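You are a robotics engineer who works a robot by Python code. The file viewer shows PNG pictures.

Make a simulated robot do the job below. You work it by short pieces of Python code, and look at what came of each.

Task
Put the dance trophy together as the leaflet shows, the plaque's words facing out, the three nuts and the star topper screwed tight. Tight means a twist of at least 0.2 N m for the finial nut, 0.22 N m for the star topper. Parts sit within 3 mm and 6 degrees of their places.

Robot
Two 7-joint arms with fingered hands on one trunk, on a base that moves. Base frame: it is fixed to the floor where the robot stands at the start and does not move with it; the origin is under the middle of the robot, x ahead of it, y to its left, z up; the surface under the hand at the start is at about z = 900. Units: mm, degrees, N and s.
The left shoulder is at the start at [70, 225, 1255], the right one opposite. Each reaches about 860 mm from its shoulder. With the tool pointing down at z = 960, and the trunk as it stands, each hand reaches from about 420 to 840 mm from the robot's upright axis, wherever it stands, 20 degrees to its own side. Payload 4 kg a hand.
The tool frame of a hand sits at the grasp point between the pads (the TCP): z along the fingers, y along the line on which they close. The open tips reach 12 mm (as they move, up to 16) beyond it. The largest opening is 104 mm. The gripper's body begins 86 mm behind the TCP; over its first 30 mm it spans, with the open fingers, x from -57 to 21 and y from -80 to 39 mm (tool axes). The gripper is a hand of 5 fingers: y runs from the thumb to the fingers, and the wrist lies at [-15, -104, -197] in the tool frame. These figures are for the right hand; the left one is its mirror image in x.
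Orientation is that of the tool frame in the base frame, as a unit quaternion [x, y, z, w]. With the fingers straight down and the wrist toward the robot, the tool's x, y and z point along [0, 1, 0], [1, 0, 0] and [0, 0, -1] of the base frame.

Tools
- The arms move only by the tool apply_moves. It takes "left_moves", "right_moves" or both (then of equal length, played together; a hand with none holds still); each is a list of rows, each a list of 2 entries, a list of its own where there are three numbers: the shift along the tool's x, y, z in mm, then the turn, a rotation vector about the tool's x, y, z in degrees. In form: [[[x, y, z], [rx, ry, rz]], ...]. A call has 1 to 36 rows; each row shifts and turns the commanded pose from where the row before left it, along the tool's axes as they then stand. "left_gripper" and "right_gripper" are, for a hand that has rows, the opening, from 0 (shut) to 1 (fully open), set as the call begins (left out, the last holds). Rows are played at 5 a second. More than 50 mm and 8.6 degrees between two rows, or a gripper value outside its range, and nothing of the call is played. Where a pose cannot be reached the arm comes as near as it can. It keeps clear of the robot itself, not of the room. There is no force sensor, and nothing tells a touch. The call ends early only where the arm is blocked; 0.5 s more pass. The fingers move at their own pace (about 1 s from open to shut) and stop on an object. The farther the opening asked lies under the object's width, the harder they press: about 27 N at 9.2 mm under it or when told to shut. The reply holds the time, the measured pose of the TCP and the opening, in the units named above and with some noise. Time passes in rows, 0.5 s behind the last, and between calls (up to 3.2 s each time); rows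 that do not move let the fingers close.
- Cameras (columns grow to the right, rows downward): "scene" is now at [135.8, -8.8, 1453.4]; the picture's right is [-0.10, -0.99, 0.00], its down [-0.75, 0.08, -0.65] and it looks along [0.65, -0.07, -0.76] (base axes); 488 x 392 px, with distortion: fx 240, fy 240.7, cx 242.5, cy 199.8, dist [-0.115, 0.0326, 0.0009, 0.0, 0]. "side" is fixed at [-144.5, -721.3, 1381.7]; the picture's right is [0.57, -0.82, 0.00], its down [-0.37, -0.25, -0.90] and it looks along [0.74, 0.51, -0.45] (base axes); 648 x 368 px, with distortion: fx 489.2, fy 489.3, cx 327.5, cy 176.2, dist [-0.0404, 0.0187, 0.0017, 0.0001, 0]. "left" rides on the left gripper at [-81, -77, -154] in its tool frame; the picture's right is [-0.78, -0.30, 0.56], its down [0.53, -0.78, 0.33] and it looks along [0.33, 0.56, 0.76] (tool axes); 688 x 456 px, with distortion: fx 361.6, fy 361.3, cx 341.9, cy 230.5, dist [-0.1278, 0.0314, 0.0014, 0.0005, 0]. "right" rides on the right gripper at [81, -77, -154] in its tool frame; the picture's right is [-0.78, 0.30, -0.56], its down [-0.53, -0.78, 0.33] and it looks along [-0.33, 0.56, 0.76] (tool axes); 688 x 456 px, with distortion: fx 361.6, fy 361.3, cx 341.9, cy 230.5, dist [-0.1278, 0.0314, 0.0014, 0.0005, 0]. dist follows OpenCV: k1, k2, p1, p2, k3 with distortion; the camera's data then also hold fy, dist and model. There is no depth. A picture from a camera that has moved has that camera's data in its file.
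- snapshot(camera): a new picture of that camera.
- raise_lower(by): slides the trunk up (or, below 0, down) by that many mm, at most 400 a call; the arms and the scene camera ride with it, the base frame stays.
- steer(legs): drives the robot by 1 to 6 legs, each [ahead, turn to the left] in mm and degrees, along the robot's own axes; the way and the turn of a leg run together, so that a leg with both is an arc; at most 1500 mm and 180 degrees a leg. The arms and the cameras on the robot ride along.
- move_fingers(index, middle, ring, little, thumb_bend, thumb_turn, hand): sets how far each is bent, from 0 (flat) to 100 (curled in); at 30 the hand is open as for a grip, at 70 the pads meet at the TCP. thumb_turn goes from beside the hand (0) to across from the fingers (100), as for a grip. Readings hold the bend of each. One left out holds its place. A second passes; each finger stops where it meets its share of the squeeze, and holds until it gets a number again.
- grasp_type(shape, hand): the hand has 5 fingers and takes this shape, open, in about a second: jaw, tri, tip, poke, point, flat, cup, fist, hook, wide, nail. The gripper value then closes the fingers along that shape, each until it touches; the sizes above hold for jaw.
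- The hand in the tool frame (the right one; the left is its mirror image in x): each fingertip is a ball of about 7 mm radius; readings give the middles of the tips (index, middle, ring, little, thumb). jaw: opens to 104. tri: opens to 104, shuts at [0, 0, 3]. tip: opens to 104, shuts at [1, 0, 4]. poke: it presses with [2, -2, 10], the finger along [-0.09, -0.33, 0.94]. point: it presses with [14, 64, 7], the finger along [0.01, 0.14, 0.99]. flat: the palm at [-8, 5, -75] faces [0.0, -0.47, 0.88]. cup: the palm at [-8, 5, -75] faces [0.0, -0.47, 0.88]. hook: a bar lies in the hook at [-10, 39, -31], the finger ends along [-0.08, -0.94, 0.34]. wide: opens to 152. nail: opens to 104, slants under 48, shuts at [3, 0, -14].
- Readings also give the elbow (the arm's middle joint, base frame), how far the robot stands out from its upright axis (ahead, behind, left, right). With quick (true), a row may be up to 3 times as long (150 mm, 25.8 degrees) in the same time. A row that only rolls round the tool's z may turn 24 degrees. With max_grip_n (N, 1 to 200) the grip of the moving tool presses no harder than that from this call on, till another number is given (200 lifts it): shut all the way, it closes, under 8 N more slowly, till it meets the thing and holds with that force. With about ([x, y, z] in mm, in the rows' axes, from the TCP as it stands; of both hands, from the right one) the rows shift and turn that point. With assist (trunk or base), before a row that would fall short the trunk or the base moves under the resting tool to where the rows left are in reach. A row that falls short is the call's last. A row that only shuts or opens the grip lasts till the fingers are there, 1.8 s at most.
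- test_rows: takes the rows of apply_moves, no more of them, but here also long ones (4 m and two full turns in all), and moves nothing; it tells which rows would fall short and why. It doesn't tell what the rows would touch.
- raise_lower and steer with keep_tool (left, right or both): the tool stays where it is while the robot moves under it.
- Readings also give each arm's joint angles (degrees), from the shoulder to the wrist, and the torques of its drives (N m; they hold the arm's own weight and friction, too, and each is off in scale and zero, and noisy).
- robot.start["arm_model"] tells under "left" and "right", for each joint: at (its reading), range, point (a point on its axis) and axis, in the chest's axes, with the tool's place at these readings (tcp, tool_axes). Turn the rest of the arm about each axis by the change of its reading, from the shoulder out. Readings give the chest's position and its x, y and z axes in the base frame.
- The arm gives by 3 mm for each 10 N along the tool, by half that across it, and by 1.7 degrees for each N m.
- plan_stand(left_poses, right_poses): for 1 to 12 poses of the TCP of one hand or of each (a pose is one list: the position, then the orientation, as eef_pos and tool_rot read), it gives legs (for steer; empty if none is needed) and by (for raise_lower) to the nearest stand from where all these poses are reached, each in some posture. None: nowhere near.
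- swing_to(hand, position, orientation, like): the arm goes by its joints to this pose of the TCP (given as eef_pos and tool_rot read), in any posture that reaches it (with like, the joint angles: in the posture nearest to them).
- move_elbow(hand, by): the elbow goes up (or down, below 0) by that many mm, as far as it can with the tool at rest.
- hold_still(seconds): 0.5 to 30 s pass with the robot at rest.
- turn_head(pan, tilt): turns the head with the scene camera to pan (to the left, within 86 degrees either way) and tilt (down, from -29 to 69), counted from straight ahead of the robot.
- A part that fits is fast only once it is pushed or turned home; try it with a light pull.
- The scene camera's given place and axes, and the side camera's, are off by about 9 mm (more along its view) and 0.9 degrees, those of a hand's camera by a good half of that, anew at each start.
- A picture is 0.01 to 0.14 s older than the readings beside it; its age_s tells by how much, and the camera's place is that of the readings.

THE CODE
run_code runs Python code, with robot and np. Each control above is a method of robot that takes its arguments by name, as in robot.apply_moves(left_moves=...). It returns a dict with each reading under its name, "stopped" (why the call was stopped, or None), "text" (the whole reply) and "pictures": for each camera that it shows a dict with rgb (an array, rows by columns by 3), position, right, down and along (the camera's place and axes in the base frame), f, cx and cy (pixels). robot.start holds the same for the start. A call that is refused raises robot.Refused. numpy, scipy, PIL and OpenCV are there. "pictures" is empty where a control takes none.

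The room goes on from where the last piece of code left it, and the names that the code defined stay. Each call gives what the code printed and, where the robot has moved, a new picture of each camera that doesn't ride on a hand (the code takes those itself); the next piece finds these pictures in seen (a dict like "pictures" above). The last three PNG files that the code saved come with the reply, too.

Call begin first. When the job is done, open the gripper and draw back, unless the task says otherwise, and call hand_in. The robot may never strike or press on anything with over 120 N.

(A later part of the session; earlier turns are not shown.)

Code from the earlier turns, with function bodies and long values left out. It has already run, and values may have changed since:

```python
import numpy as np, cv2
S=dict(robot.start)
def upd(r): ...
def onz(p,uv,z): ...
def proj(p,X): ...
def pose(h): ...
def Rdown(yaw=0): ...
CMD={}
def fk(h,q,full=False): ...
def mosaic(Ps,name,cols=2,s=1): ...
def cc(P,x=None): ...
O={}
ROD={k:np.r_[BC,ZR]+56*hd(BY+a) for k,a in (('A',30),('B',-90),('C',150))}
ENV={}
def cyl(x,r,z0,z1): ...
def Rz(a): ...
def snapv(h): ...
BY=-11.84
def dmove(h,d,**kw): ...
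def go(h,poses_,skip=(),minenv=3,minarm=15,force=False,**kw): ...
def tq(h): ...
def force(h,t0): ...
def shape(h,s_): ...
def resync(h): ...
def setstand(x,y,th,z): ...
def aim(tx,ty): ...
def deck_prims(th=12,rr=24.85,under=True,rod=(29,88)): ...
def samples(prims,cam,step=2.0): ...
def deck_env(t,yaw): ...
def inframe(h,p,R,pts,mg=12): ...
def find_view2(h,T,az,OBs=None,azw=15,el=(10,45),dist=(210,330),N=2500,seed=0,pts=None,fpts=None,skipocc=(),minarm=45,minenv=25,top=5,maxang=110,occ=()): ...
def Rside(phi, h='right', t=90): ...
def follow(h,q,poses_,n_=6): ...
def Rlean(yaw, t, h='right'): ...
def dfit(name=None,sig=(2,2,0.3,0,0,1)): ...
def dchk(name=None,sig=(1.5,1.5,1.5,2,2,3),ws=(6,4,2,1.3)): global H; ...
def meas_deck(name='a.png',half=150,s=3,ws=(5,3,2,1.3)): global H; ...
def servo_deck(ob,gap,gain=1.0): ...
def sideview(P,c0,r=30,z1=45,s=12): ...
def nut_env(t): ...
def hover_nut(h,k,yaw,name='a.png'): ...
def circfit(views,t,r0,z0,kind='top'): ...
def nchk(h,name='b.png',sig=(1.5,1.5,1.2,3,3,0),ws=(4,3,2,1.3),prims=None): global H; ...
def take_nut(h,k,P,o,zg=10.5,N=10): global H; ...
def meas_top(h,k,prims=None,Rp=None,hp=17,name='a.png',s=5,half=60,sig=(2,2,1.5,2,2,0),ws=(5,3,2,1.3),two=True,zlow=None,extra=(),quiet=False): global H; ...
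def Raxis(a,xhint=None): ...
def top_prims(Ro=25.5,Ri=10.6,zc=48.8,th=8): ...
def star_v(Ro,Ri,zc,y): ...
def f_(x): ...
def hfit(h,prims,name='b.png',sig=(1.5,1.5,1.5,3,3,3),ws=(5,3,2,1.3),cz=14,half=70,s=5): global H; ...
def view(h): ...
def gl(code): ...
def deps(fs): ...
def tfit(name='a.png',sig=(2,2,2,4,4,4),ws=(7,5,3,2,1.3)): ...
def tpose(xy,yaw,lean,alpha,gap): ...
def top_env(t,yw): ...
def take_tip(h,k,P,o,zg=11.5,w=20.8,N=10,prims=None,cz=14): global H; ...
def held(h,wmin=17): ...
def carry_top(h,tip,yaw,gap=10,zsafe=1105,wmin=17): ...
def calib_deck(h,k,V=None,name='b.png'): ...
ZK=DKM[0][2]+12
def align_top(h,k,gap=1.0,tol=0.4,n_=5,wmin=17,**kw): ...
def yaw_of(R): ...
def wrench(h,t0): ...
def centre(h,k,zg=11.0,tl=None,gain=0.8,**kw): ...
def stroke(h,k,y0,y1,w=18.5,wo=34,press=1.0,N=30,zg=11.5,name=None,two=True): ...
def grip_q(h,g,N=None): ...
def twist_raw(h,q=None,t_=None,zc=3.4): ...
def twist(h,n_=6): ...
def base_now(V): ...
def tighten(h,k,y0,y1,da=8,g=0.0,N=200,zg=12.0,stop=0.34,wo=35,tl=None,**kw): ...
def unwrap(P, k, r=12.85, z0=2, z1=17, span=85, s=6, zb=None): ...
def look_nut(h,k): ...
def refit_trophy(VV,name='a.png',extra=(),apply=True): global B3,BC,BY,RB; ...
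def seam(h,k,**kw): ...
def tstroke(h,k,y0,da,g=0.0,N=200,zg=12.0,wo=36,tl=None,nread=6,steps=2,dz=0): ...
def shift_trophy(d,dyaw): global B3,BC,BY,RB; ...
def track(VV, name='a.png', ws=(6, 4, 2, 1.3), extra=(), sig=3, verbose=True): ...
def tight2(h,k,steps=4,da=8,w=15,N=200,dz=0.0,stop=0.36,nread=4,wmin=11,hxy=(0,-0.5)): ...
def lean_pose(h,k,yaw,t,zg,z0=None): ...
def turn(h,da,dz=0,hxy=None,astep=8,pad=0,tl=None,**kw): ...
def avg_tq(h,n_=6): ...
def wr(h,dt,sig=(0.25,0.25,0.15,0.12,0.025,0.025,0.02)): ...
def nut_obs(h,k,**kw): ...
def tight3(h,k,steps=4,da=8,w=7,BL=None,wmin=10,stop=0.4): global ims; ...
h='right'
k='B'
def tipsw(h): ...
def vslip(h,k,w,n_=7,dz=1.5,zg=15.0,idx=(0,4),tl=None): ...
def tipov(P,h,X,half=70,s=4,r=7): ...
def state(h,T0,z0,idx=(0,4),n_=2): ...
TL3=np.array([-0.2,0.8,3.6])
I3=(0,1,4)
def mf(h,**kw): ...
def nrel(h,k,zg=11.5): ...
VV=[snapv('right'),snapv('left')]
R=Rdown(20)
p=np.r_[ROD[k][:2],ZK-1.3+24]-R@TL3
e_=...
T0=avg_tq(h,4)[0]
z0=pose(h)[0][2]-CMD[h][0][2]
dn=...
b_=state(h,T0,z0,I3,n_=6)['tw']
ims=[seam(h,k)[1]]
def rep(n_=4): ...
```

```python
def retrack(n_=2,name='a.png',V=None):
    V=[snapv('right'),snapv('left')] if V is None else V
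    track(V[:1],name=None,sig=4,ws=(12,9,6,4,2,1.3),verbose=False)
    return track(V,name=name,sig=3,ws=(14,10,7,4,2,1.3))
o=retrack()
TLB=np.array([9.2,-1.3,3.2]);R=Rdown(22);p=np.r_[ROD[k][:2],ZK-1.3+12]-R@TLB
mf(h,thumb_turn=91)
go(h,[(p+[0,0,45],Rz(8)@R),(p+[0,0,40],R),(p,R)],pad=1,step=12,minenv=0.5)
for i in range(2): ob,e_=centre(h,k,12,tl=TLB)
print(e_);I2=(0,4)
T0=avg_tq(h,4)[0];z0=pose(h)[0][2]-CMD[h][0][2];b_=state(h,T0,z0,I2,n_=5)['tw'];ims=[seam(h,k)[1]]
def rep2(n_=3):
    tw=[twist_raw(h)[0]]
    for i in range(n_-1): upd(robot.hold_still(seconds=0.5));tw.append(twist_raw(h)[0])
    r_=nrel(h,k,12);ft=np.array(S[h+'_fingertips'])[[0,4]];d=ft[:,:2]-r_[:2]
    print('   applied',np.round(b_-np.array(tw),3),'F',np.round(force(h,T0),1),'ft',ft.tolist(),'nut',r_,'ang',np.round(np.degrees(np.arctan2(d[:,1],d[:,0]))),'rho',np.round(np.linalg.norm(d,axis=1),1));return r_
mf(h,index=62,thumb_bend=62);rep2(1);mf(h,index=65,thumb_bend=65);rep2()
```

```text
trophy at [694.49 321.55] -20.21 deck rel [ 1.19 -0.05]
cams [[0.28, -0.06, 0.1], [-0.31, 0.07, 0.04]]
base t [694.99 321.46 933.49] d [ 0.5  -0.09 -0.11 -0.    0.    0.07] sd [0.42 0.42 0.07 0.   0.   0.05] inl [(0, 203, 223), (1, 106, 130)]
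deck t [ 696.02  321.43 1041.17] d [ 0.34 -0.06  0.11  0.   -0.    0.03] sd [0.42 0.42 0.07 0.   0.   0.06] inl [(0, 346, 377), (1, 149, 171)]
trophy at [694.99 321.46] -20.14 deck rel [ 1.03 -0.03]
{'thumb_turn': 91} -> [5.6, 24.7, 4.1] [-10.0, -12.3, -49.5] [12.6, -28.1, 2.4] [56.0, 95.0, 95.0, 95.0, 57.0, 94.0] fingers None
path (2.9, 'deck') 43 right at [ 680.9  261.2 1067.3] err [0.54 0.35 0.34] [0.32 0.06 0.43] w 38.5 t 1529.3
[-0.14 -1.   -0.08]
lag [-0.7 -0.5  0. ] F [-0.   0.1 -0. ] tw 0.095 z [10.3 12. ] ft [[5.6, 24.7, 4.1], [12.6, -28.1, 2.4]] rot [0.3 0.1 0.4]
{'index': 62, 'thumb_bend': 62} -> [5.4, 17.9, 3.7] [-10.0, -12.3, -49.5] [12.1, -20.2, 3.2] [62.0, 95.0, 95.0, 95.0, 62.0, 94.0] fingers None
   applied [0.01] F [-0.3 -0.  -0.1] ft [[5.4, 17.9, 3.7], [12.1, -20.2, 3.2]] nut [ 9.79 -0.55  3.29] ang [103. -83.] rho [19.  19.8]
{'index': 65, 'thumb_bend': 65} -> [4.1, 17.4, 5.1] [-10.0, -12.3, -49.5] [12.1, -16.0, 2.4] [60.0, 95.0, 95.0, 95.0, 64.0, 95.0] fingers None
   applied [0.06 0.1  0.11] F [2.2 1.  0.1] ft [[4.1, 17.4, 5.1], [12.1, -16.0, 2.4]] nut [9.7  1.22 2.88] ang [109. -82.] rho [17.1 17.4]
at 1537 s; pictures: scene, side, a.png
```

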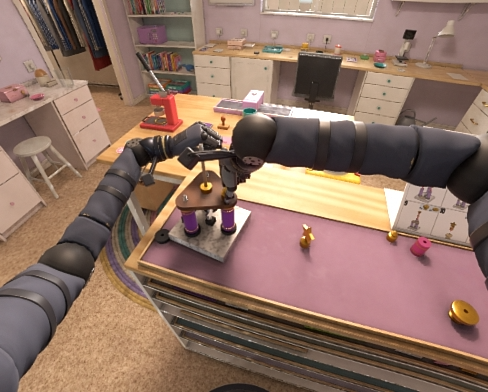

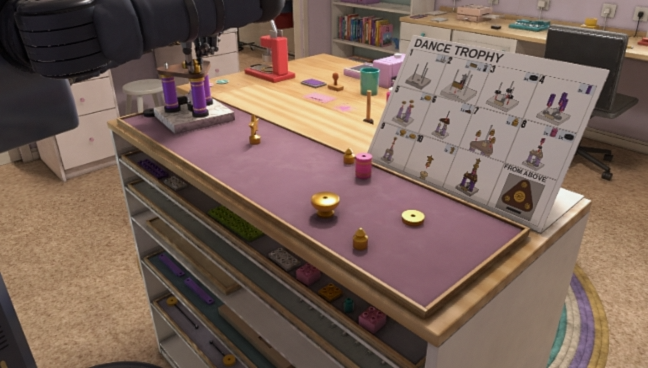

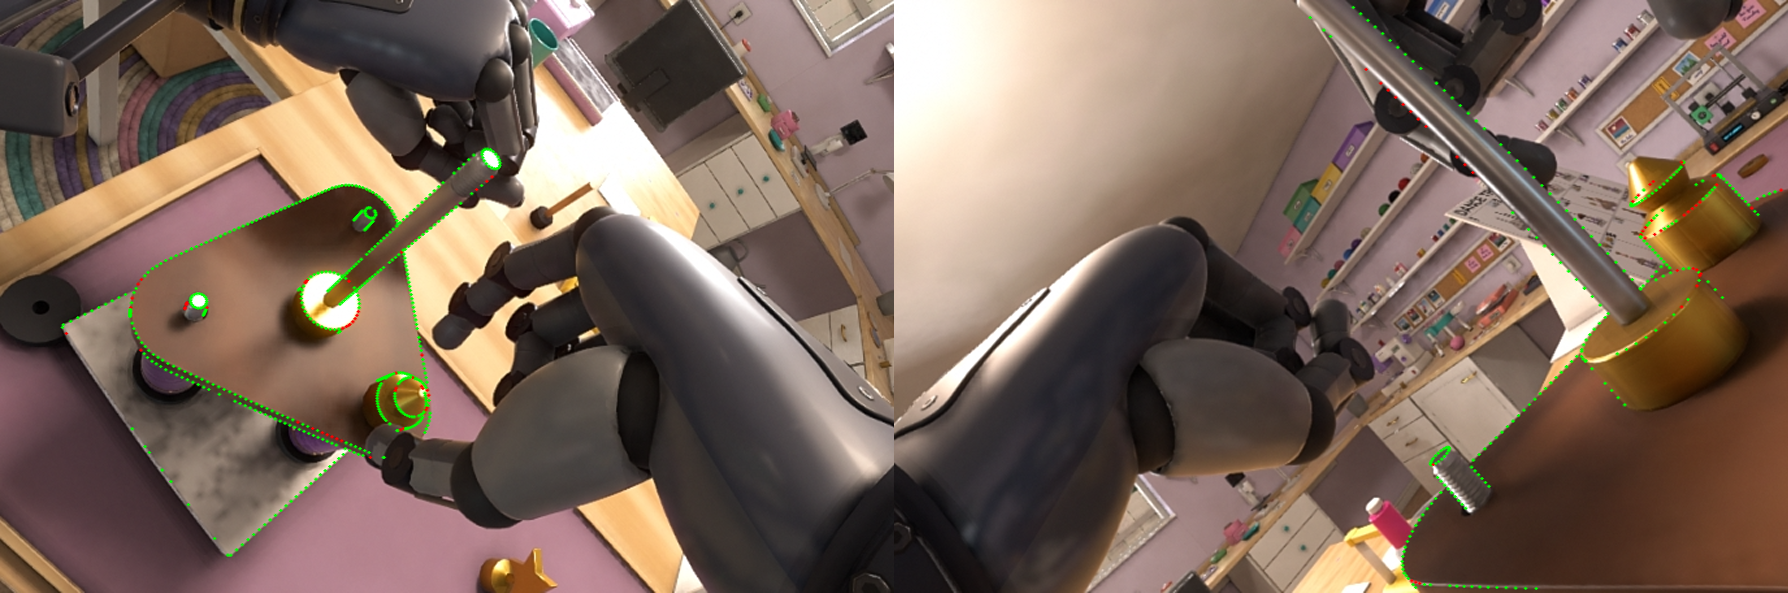

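```python
TLB=np.array([9.2,0.3,3.2])
for i in range(3):
    turn(h,-6,tl=TLB);r_=rep2(4)
    if np.linalg.norm(r_[:2]-TLB[:2])>3: break
```

```text
applied [0.01 0.02 0.   0.03] F [ 1.7  3.6 -0.7] ft [[5.0, 14.7, 4.5], [12.8, -16.5, 2.8]] nut [11.66  0.86  3.6 ] ang [116. -86.] rho [15.4 17.4]
   applied [0.11 0.06 0.07 0.09] F [1.1 2.3 1.7] ft [[4.7, 15.2, 3.6], [12.0, -17.1, 3.1]] nut [11.21  0.57  3.13] ang [114. -87.] rho [16.  17.7]
   applied [0.07 0.09 0.03 0.04] F [2.7 3.  0.7] ft [[5.8, 15.1, 4.4], [10.6, -16.3, 2.4]] nut [10.24  0.2   3.01] ang [107. -89.] rho [15.5 16.5]
at 1544 s; pictures: scene, side
```

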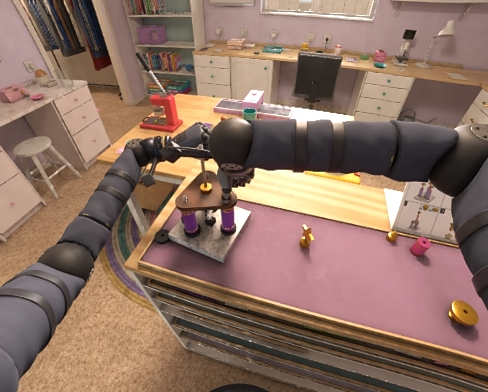

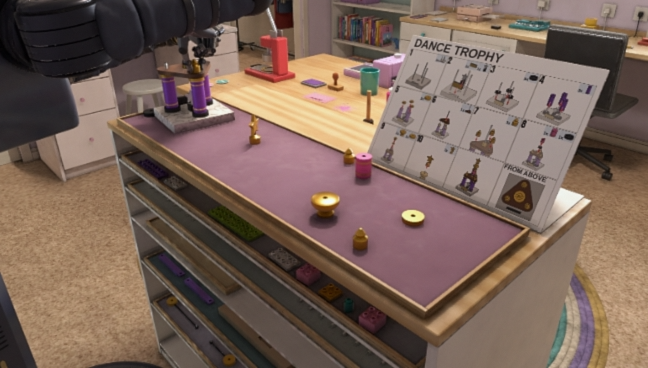

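```python
ims.append(seam(h,k)[1]);mosaic(ims,'b.png',1)
X=np.r_[ROD[k][:2],ZK+14];mosaic([tipov(snapv('left'),h,X,half=90,s=4),tipov(snapv('right'),h,X,half=90,s=4)],'a.png',2);print(S[h+'_bend'],S[h+'_gripper_width'])
```

```text
[63.0, 95.0, 95.0, 95.0, 63.0, 95.0] 18.3
at 1544 s; pictures: b.png, a.png
```

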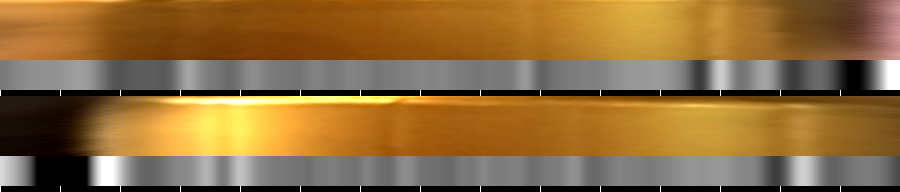

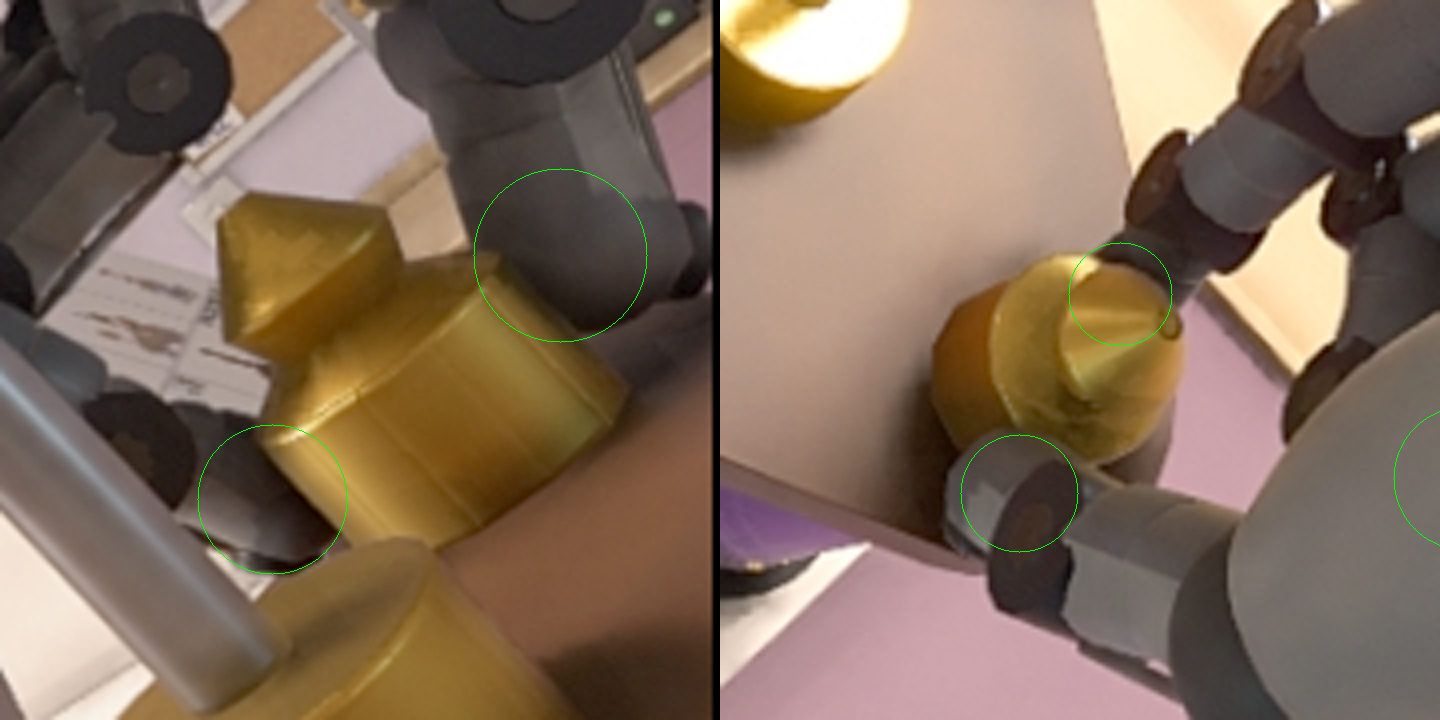

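```python
def twist_at(h,tl,t_=None):
    q=S[h+'_joint angles'];t_=tq(h) if t_ is None else t_
    P_,R_,pts,axs=fk(h,q,True);c_=P_+R_@np.array(tl);Jv=np.cross(axs,c_-pts).T[:,4:]/1000;U,sv,Vt=np.linalg.svd(Jv);n_=Vt[-1];w_=axs[4:].T@n_
    return float(n_@t_[4:]/w_[2])
def twc(h,tl,T0):
    # twist about the nut's axis: reading about the tool axis, corrected by the net force
    F=pose(h)[1].T@force(h,T0);return twist_raw(h)[0]+(tl[0]*F[1]-tl[1]*F[0])/1000
def rep3(n_=4):
    tw=[twc(h,TLB,T0)]
    for i in range(n_-1): upd(robot.hold_still(seconds=0.5));tw.append(twc(h,TLB,T0))
    ob,im=seam(h,k);ims.append(im);r_=ob['P']['TR'].T@(ob['rel']+[0,0,12]);ft=np.array(S[h+'_fingertips'])[[0,4]];d=ft[:,:2]-r_[:2]
    print('yaw',round(yaw_of(CMD[h][1])),'applied',np.round(b_-np.array(tw),3),'F',np.round(force(h,T0),1),'ft',ft.tolist(),'nut',r_,'ang',np.round(np.degrees(np.arctan2(d[:,1],d[:,0]))),'rho',np.round(np.linalg.norm(d,axis=1),1));return r_
ims=ims[-1:]
for i in range(5):
    turn(h,-6,tl=TLB);r_=rep3()
    if np.linalg.norm(r_[:2]-TLB[:2])>3: break
mosaic(ims,'b.png',1)
```

```text
yaw -2 applied [0.11 0.08 0.07 0.08] F [2.5 1.6 1.3] ft [[4.5, 14.6, 4.9], [10.2, -16.1, 0.8]] nut [10.53  0.76  2.84] ang [114. -91.] rho [15.1 16.9]
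yaw -8 applied [0.1  0.01 0.04 0.03] F [ 2.3 -0.9  1.9] ft [[5.2, 15.5, 5.1], [12.7, -16.7, 2.3]] nut [9.53 0.88 3.32] ang [107. -80.] rho [15.2 17.9]
yaw -14 applied [0.07 0.04 0.05 0.02] F [ 2.7 -0.8  0.5] ft [[5.2, 15.5, 5.1], [11.5, -16.9, 2.2]] nut [8.77 0.72 3.02] ang [104. -81.] rho [15.2 17.8]
yaw -20 applied [0.1  0.07 0.07 0.05] F [ 2.3 -2.4  0.8] ft [[5.2, 15.5, 5.1], [11.5, -16.9, 2.2]] nut [8.72 0.35 3.22] ang [103. -81.] rho [15.6 17.5]
yaw -26 applied [0.11 0.06 0.03 0.06] F [ 0.8 -2.3  3. ] ft [[6.0, 15.9, 3.1], [12.8, -18.2, 1.2]] nut [ 9.97 -0.49  3.28] ang [104. -81.] rho [16.9 17.9]
at 1554 s; pictures: scene, side, b.png
```

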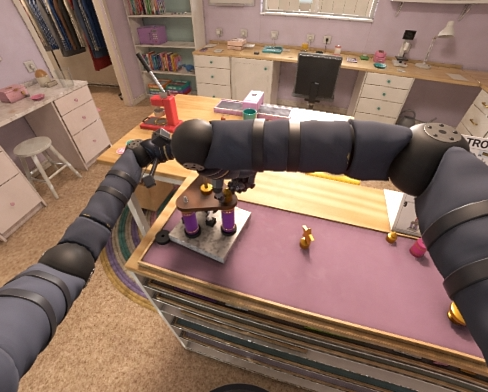

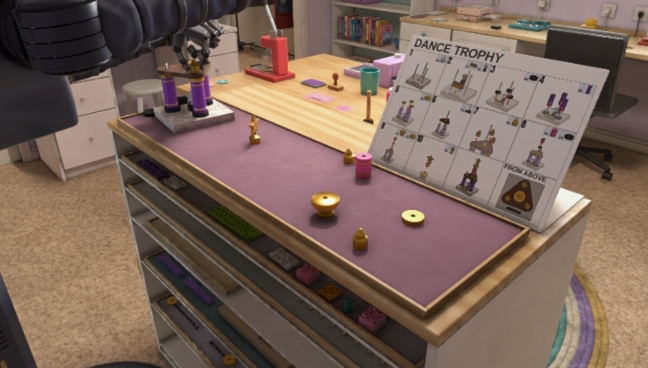

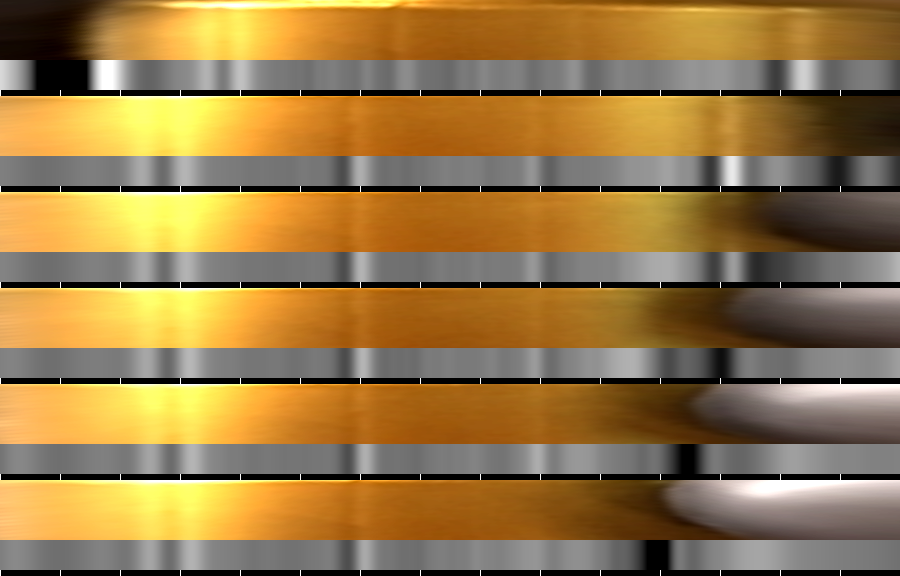

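```python
mf(h,index=55,thumb_bend=55);resync(h);dmove(h,[0,0,48],step=10,pad=1);turn(h,35-yaw_of(CMD[h][1])-15);resync(h);resync('left')
shape(h,'tri');grip_q(h,36/104);o=retrack()
R=Rdown(20);p=np.r_[ROD[k][:2],ZK-1.3+23.5]-R@TL3;go(h,[(p+[0,0,25],R),(p,R)],pad=1,step=10,minenv=1)
for i in range(2): ob,e_=centre(h,k,23.5,tl=TL3)
ims=[seam(h,k)[1]]
T0=avg_tq(h,3)[0];z0=pose(h)[0][2]-CMD[h][0][2];grip_q(h,8/104,200);dmove(h,[0,0,-2],verbose=False);state(h,T0,z0,I3)
for i in range(4):
    dmove(h,[-1.2,-3,0],step=2,verbose=False);state(h,T0,z0,I3,n_=1)
V=[snapv('right'),snapv('left')];mosaic(V,'b.png',2)
```

```text
{'index': 55, 'thumb_bend': 55} -> [6.0, 26.4, 4.2] [-10.0, -12.3, -49.5] [13.6, -29.4, 3.1] [55.0, 95.0, 95.0, 95.0, 54.0, 93.0] fingers None
right at [ 671.3  260.  1114.9] err [-2.24 -0.15 -1.55] [ 0.04  0.05 -0.01] w 41.2 t 1557.0
trophy at [694.76 321.96] -20.15 deck rel [ 1.22 -0.09]
cams [[-0.31, -0.19, 0.03], [0.34, 0.2, 0.46]]
base t [694.53 321.87 933.48] d [-0.24 -0.08 -0.12 -0.   -0.    0.05] sd [0.42 0.42 0.07 0.   0.   0.05] inl [(0, 203, 221), (1, 96, 127)]
deck t [ 695.56  321.75 1041.17] d [-0.42 -0.12  0.11  0.    0.    0.06] sd [0.42 0.42 0.07 0.   0.   0.06] inl [(0, 367, 409), (1, 160, 186)]
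trophy at [694.53 321.87] -20.1 deck rel [ 1.03 -0.13]
path (5.8, 'nB') 38 right at [ 674.6  269.2 1078.5] err [ 0.14  0.   -0.36] [-0.03  0.16 -0.21] w 33.3 t 1563.5
lag [ 1.3 -2.8  2.3] F [-1.6  1.8 -2.5] tw 0.103 z [22.7 23.4 23.4] ft [[9.7, 12.3, 4.0], [-9.1, 15.5, 3.3], [-0.4, -12.9, 3.2]] rot [ 0.2 -0.1 -0.2]
lag [1.1 0.2 2.2] F [-3.  -1.6 -3.6] tw 0.122 z [22.7 23.3 22.6] ft [[8.9, 13.2, 3.9], [-9.1, 15.5, 3.3], [0.6, -11.8, 3.9]] rot [ 0.1 -0.2 -0. ]
lag [2.  3.2 1.7] F [-3.6 -4.8 -3.1] tw 0.141 z [22.1 21.9 23.8] ft [[9.8, 13.8, 4.0], [-8.9, 16.3, 4.2], [1.1, -10.3, 2.2]] rot [ 0.3 -0.2  0. ]
lag [2.1 4.2 3.1] F [-5.2 -7.3 -2.6] tw 0.146 z [23.7 23.3 25.7] ft [[10.4, 15.1, 3.9], [-8.9, 16.3, 4.2], [0.1, -10.0, 1.7]] rot [ 0.3 -0.1  0. ]
lag [0.3 6.  4. ] F [ -6.9 -10.   -1.6] tw 0.073 z [23.4 24.8 27.6] ft [[9.7, 15.9, 5.1], [-9.1, 15.0, 3.6], [0.4, -8.0, 0.7]] rot [ 0.3 -0.1  0.1]
at 1571 s; pictures: scene, side, a.png, b.png
```

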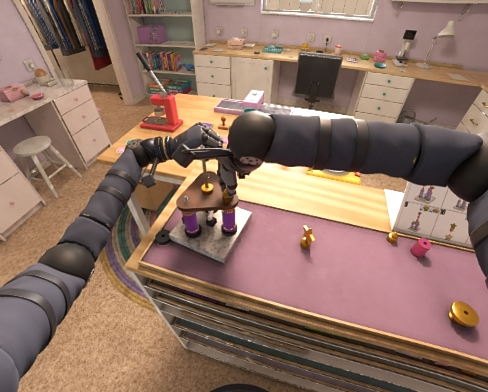

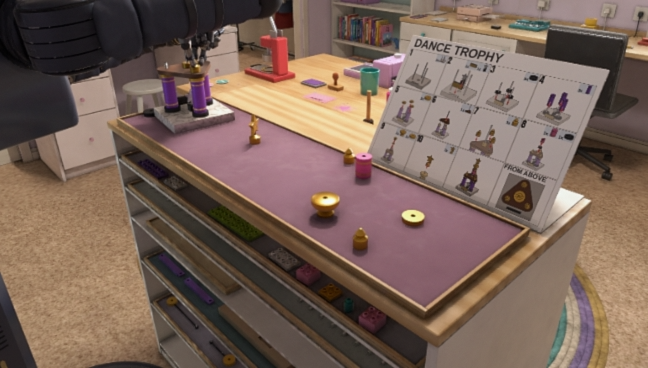

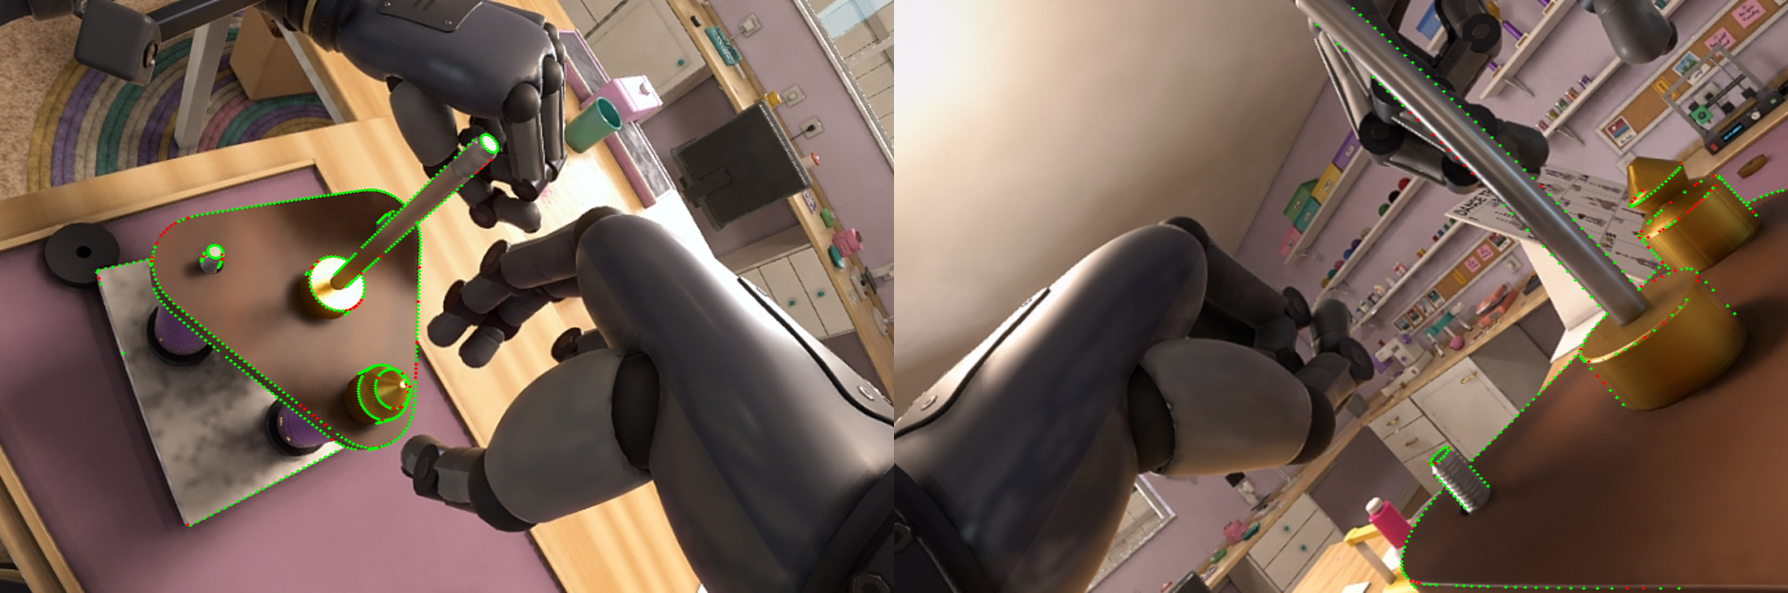

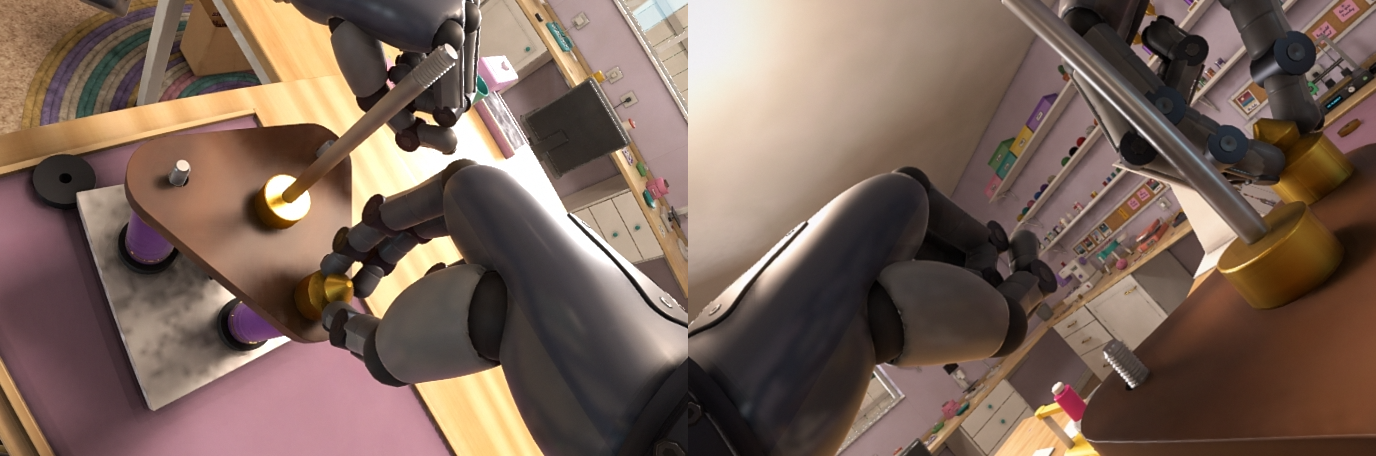

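```python
dmove(h,[4.0,10,2],step=3,verbose=False);grip_q(h,36/104);resync(h);resync('left');dmove(h,[0,0,15],verbose=False,pad=1)
o=retrack()
R=Rdown(24);p=np.r_[ROD[k][:2],ZK-1.3+23.5]-R@TL3;go(h,[(p+[0,0,15],Rz(5)@R),(p,R)],pad=1,step=10,minenv=1)
for i in range(2): ob,e_=centre(h,k,23.5,tl=TL3)
ims=[seam(h,k)[1]]
T0=avg_tq(h,4)[0];z0=pose(h)[0][2]-CMD[h][0][2];b0=state(h,T0,z0,I3,n_=3)['tw'];grip_q(h,10/104,200);dn=0
for i in range(2): dmove(h,[0,0,-10],step=4,verbose=False);dn+=10
b_=state(h,T0,z0,I3,n_=5)['tw']
for i in range(6):
    turn(h,-8,tl=TL3);s_=rep(4)
    if s_['z'][[0,1,4]].min()<17 or abs(s_['ft'][4,0])>6: break
mosaic(ims,'b.png',1)
```

```text
trophy at [694.92 321.19] -20.09 deck rel [ 1.28 -0.03]
cams [[-0.03, -0.1, 0.3], [0.03, 0.1, 0.59]]
base t [694.99 321.18 933.51] d [ 0.07 -0.   -0.09 -0.    0.    0.08] sd [0.42 0.42 0.07 0.   0.   0.05] inl [(0, 212, 241), (1, 91, 120)]
deck t [ 696.13  321.09 1041.13] d [-0.07 -0.06  0.07  0.   -0.    0.06] sd [0.42 0.42 0.07 0.   0.   0.05] inl [(0, 329, 373), (1, 166, 196)]
trophy at [694.99 321.18] -20.0 deck rel [ 1.14 -0.1 ]
path (5.9, 'nB') 38 right at [ 675.8  269.8 1078.4] err [ 0.78  1.38 -0.46] [ 0.19 -0.12  0.24] w 36.1 t 1576.3
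lag [1.4 0.4 0. ] F [ 0.1  0.1 -0. ] tw 0.08 z [22.1 22.2 23.8] ft [[9.7, 25.0, 4.0], [-9.3, 25.1, 3.9], [0.5, -25.2, 2.2]] rot [ 0.  -0.2  0.2]
lag [ 1.5  1.7 19.4] F [ -1.6   1.5 -29.9] tw 0.145 z [22.6 22.  23.5] ft [[8.0, 10.5, 3.2], [-9.2, 12.8, 3.8], [-1.1, -14.3, 1.6]] rot [ 0.8 -1.2  0.1]
lag [ 0.6  1.7 18. ] F [ -1.5  -0.6 -28.7] tw 0.069 z [22.2 21.9 22.6] ft [[8.4, 10.1, 3.1], [-8.4, 14.0, 3.4], [-3.3, -14.0, 2.0]] rot [ 0.8 -1.3  0.1]
   nut in tool [-0.92 -0.15  0.51] ang [  48.  118. -100.] rho [13.9 16.  14.1] APPLIED 0.076
lag [ 1.8  2.5 18.3] F [ -1.5  -0.9 -28.8] tw 0.009 z [22.2 19.3 21.8] ft [[8.7, 10.0, 2.5], [-8.3, 14.3, 5.4], [-3.8, -13.6, 2.1]] rot [ 0.8 -1.6  0.1]
   nut in tool [-1.96 -0.3   0.11] ang [ 44. 113. -98.] rho [14.8 15.9 13.4] APPLIED 0.136
lag [ 1.8  2.8 18. ] F [ -1.6  -3.2 -29.1] tw -0.031 z [21.3 19.5 21.4] ft [[8.1, 9.3, 3.1], [-9.4, 15.0, 4.9], [-5.4, -14.2, 2.2]] rot [ 0.7 -1.7  0.3]
   nut in tool [-2.4   0.22 -0.18] ang [  41.  115. -102.] rho [13.9 16.4 14.7] APPLIED 0.175
lag [ 1.3  2.3 18. ] F [ -2.4  -4.5 -28.5] tw -0.043 z [21.2 19.3 22. ] ft [[8.1, 9.3, 3.1], [-8.7, 16.1, 5.0], [-5.8, -14.2, 1.7]] rot [ 0.6 -1.2  0.3]
   nut in tool [-2.51  0.41 -0.12] ang [  40.  112. -103.] rho [13.8 16.9 15. ] APPLIED 0.188
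lag [ 1.2  1.5 17. ] F [ -2.2  -3.8 -28.8] tw -0.005 z [20.6 18.  21.6] ft [[8.7, 9.2, 2.9], [-8.6, 15.1, 5.4], [-5.4, -13.5, 1.2]] rot [ 0.3 -1.6  0.3]
   nut in tool [-1.91  0.35 -0.41] ang [  40.  114. -104.] rho [13.8 16.2 14.3] APPLIED 0.15
lag [ 1.4  1.3 16.8] F [ -3.9  -5.3 -29.1] tw -0.018 z [21.6 18.2 22. ] ft [[9.2, 8.6, 1.6], [-8.3, 15.3, 4.9], [-8.1, -11.7, 0.5]] rot [ 0.1 -1.6  0.3]
   nut in tool [-2.12 -0.08 -1.17] ang [  38.  112. -117.] rho [14.3 16.6 13.1] APPLIED 0.163
at 1597 s; pictures: scene, side, a.png, b.png
```

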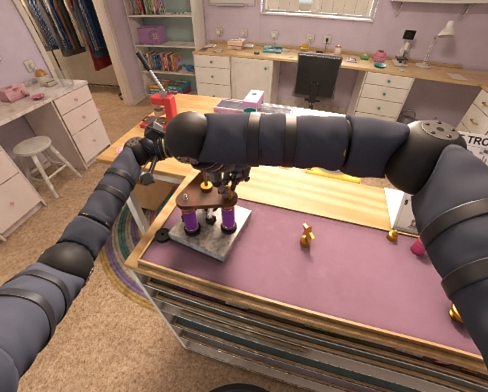

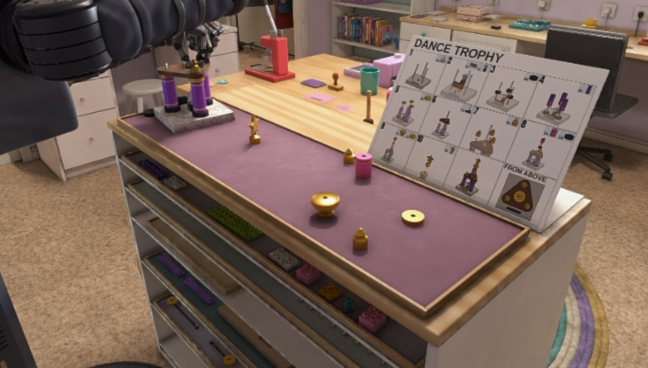

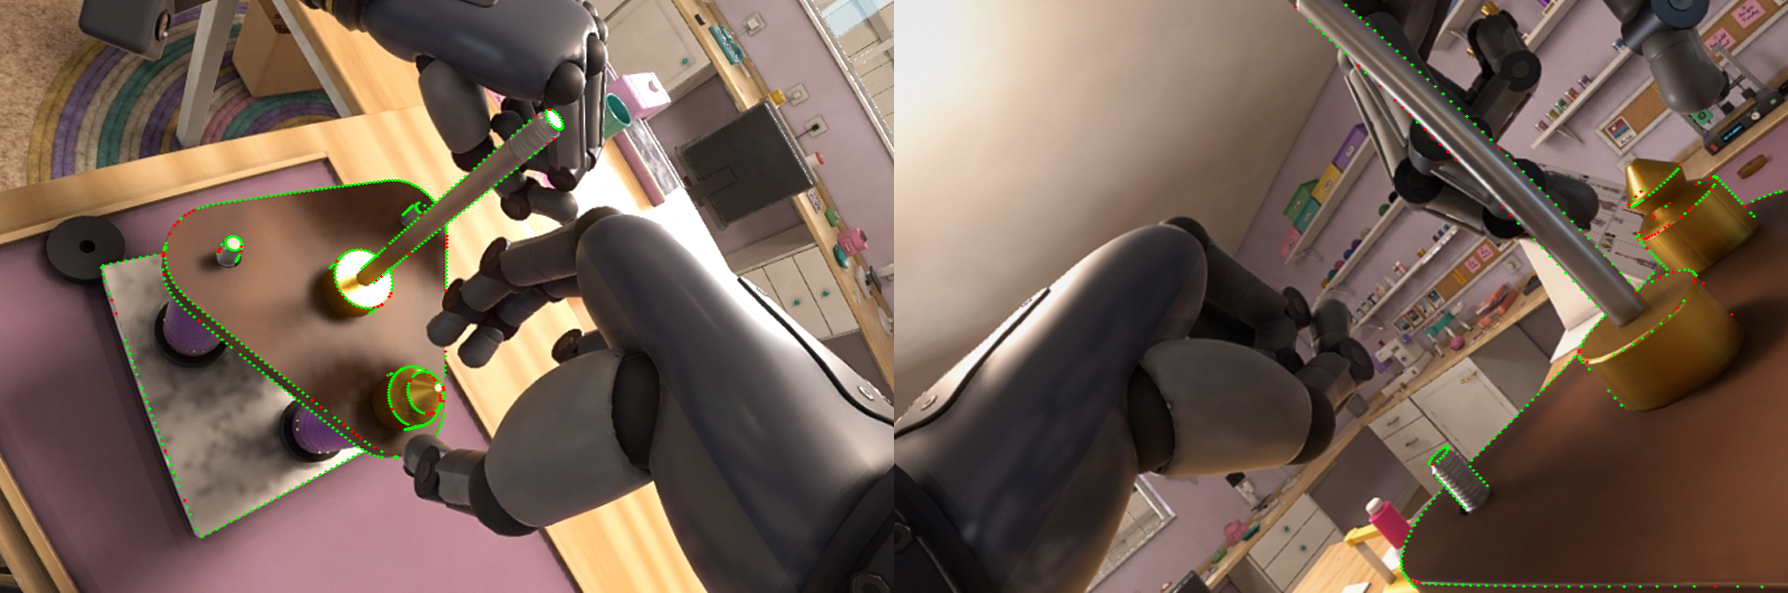

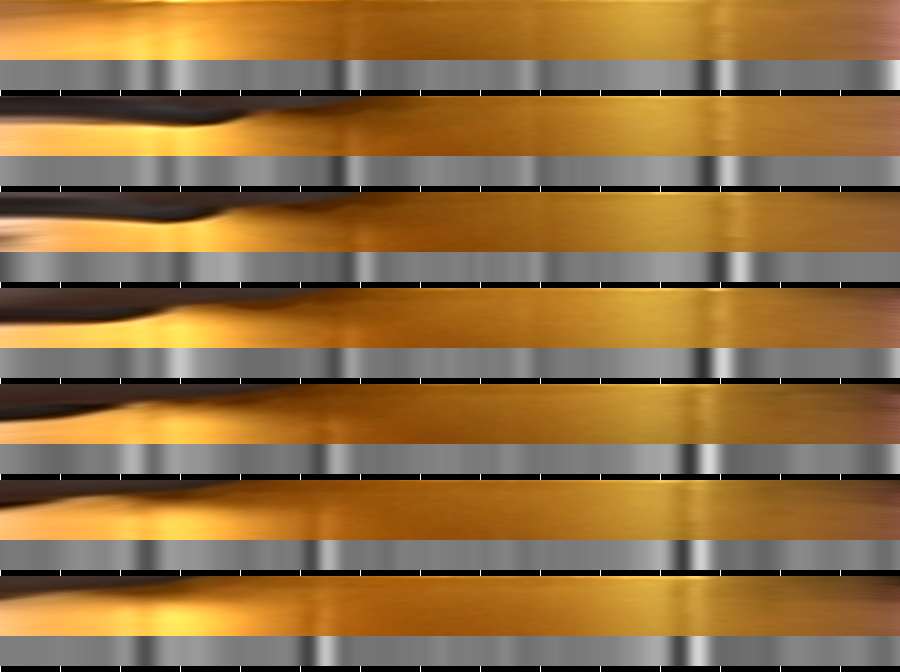

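```python
dmove(h,[0,0,dn-1],step=6,verbose=False);grip_q(h,36/104);resync(h);dmove(h,[0,0,20],verbose=False,pad=1);resync('left')
o=retrack()
def seam2(h,k,az,ob=None,vi=1,zr=(14,6)):
    ob=nut_obs(h,k) if ob is None else ob
    Pl=dict(ob['V'][vi]);Q=cc(Pl);Q['position']=Q['position']+ob['cams'][vi];c_=ob['t']
    an=np.radians(az+BY+np.arange(-75,75,1/6));zz=np.linspace(zr[0],zr[1],40);A_,Z_=np.meshgrid(an,zz)
    q=proj(Q,np.c_[12.7*np.cos(A_).ravel(),12.7*np.sin(A_).ravel(),Z_.ravel()]+c_).astype(np.float32)
    im=cv2.remap(Pl['rgb'],q[:,0].reshape(A_.shape),q[:,1].reshape(A_.shape),cv2.INTER_CUBIC)
    pr=im.astype(float).sum(2).mean(0);from scipy.ndimage import gaussian_filter1d as gf
    hp=(gf(pr,3)-gf(pr,22))/gf(pr,22);bar=np.clip(128+900*hp,0,255).astype(np.uint8)
    out=np.vstack([np.clip(im*1.7,0,255).astype(np.uint8),np.repeat(np.repeat(bar[None,:,None],22,0),3,2),np.zeros((6,len(bar),3),np.uint8)])
    for a_ in range(0,150,10): out[-6:,a_*6]=255
    return ob,out
d=cc(snapv('left'))['position']-ROD['B'];AZ={'B':round(float(np.degrees(np.arctan2(d[1],d[0]))))-BY};print(AZ)
def rep(n_=3):
    s_=state(h,T0,z0,I3,n_=n_);ob,im=seam2(h,k,AZ[k]);ims.append(im);P=ob['P'];Rv=Rdown(yaw_of(P['TR']))
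    d=(s_['ft'][list(I3)]@P['TR'].T-ob['rel'])@Rv;s_['d']=d;s_['ang']=np.degrees(np.arctan2(d[:,1],d[:,0]))
    print('   yaw',round(yaw_of(P['TR'])),'ang',np.round(s_['ang']),'rho',np.round(np.linalg.norm(d[:,:2],axis=1),1),'z',np.round(-d[:,2],1),'APPLIED',round(b_-s_['tw'],3),round(b0-s_['tw'],3));return s_
R=Rlean(24,10,h);p=np.r_[ROD[k][:2],ZK-1.3+23.5]-R@TL3;go(h,[(p+[0,0,18],Rz(5)@R),(p,R)],pad=1,step=10,minenv=1)
print(yaw_of(R))
for i in range(2): ob,e_=centre(h,k,23.5,tl=TL3)
ims=[seam2(h,k,AZ[k])[1]]
T0=avg_tq(h,4)[0];z0=pose(h)[0][2]-CMD[h][0][2];b0=state(h,T0,z0,I3,n_=3)['tw'];grip_q(h,9/104,200);dn=0
for i in range(2): dmove(h,[0,0,-10],step=4,verbose=False);dn+=10
b_=state(h,T0,z0,I3,n_=5)['tw'];s_=rep(1)
TLP3=TL3-CMD[h][1].T@[0,0,-dn]
X=np.r_[ROD[k][:2],ZK+20];mosaic([tipov(snapv('left'),h,X,half=90,s=4),tipov(snapv('right'),h,X,half=90,s=4)],'a.png',2)
```

```text
trophy at [694.29 321.13] -20.23 deck rel [ 1.02 -0.13]
cams [[0.16, -0.19, -1.2], [-0.17, 0.21, 1.01]]
base t [694.51 320.99 933.5 ] d [ 0.21 -0.14 -0.1  -0.    0.    0.05] sd [0.42 0.42 0.07 0.   0.   0.04] inl [(0, 266, 289), (1, 103, 130)]
deck t [ 695.46  320.85 1041.16] d [ 0.15 -0.15  0.1   0.   -0.    0.08] sd [0.42 0.42 0.07 0.   0.   0.05] inl [(0, 268, 292), (1, 167, 192)]
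trophy at [694.51 320.99] -20.17 deck rel [ 0.95 -0.14]
{'B': np.float64(109.17416066676631)}
path (6.1, 'nB') 37 right at [ 674.2  268.2 1077.4] err [-0.44  0.5  -1.44] [ 0.31 -0.08  0.17] w 36.0 t 1603.5
24.0
lag [-0.3 -0.4  0. ] F [ 0.1  0.2 -0.2] tw 0.143 z [25.4 22.  24.8] ft [[9.5, 25.6, 3.9], [-9.0, 25.6, 4.1], [0.4, -25.9, 2.8]] rot [ 0.1 -0.1  0.2]
lag [-0.9 -1.3 15.8] F [ -0.2   4.6 -25.6] tw 0.19 z [22.1 18.3 21.7] ft [[8.2, 12.3, 3.1], [-8.5, 14.8, 3.9], [0.6, -12.9, 1.5]] rot [ 0.7 -0.9 -0. ]
lag [-0.9 -1.3 15.8] F [  0.6   5.1 -25.2] tw 0.23 z [22.2 18.  21.7] ft [[9.5, 12.8, 3.1], [-9.0, 14.6, 4.1], [0.6, -12.9, 1.5]] rot [ 0.7 -0.9 -0. ]
   yaw 24 ang [ 56. 128. -96.] rho [13.8 16.9 14.3] z [22.5 18.2 22. ] APPLIED -0.04 -0.087
at 1613 s; pictures: scene, side, a.png
```

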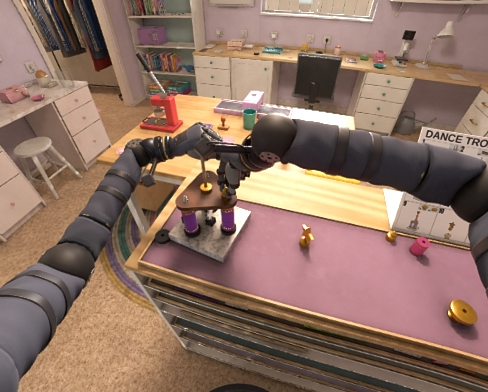

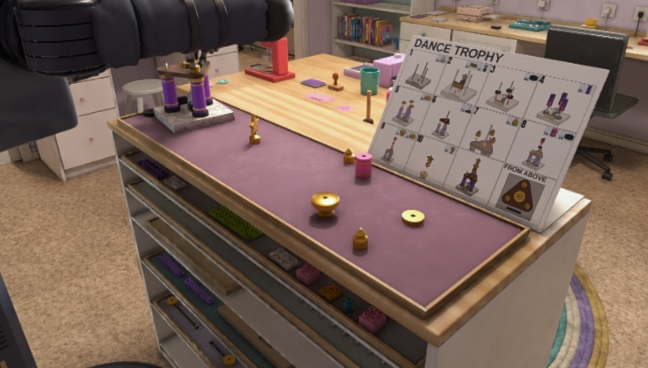

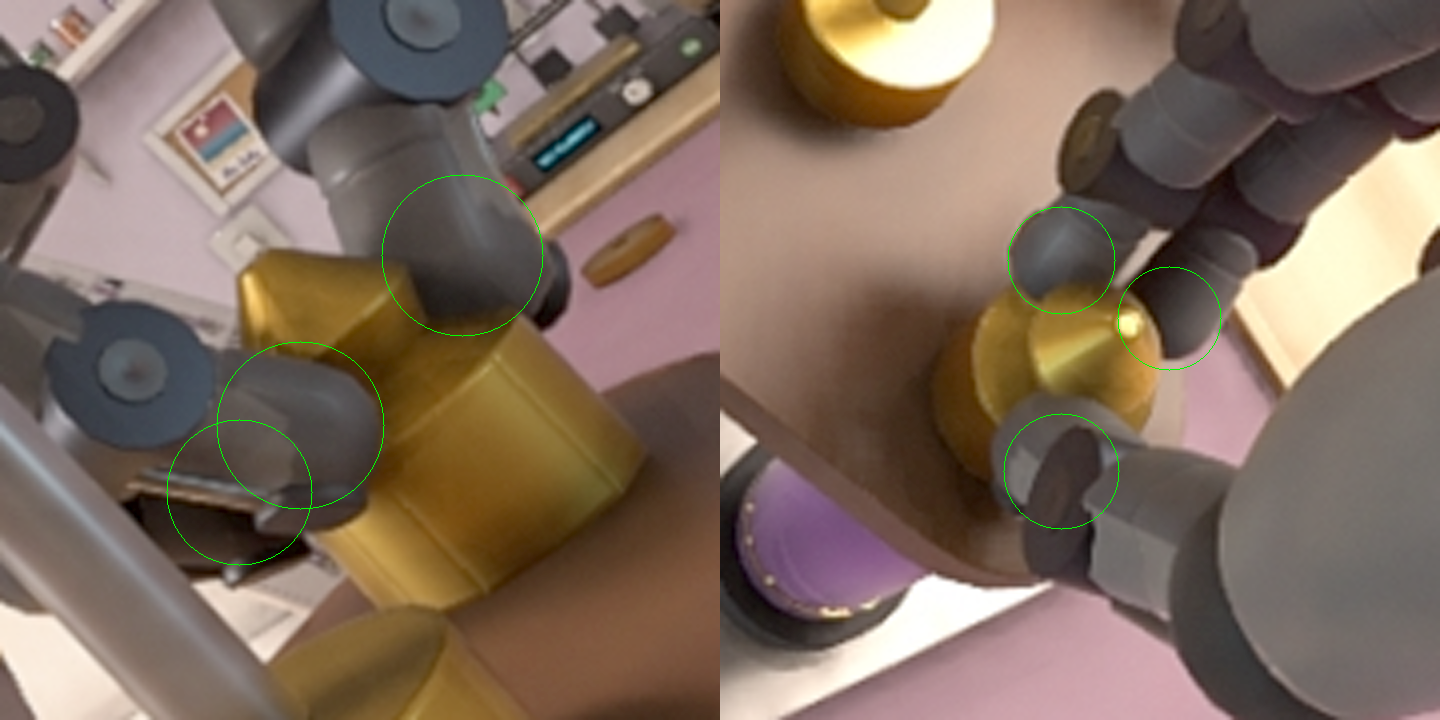

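```python
for i in range(6):
    dz=-4 if dn<36 else 0
    r=turn(h,-7,dz=dz,tl=TL3);dn-=dz;s_=rep(3)
    if r['stopped'] or s_['z'][[0,4]].min()<17.5 or abs(s_['ang'][2]+90)>22: break
mosaic(ims,'b.png',1)
```

```text
lag [-0.  -0.2 18.9] F [  2.3   4.3 -30.3] tw 0.171 z [21.5 16.8 21.6] ft [[9.5, 12.8, 3.1], [-8.7, 15.7, 4.5], [-0.6, -11.2, 0.5]] rot [ 1.  -1.2  0. ]
   yaw 17 ang [  54.  124. -100.] rho [13.6 17.  13.2] z [21.9 17.3 22. ] APPLIED 0.019 -0.028
lag [-1.7  0.6 23.7] F [  4.1   3.9 -37. ] tw 0.106 z [22.3 17.6 21.1] ft [[9.5, 12.8, 3.1], [-8.7, 15.7, 4.5], [-2.6, -11.6, 1.4]] rot [ 0.9 -1.3 -0. ]
   yaw 10 ang [  51.  124. -105.] rho [13.5 16.2 14.4] z [21.7 17.  20.5] APPLIED 0.083 0.036
lag [-2.3  0.8 26.1] F [  3.8   1.5 -42.1] tw 0.047 z [20.9 15.9 20.7] ft [[9.8, 12.7, 3.1], [-8.3, 18.1, 4.9], [-3.5, -9.8, 0.1]] rot [ 0.8 -1.6  0.3]
   yaw 3 ang [  44.  118. -107.] rho [13.4 16.8 13.9] z [21.1 16.  20.9] APPLIED 0.143 0.096
lag [-4.   2.3 29. ] F [  6.3   2.4 -48.2] tw 0.08 z [20.1 14.8 20.6] ft [[10.5, 12.5, 3.0], [-9.7, 17.0, 4.6], [-4.9, -6.5, -1.2]] rot [ 1.  -2.   0.2]
   yaw -4 ang [  39.  125. -117.] rho [13.3 15.9 12.1] z [20.9 15.7 21.5] APPLIED 0.109 0.062
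at 1619 s; pictures: scene, side, b.png
```

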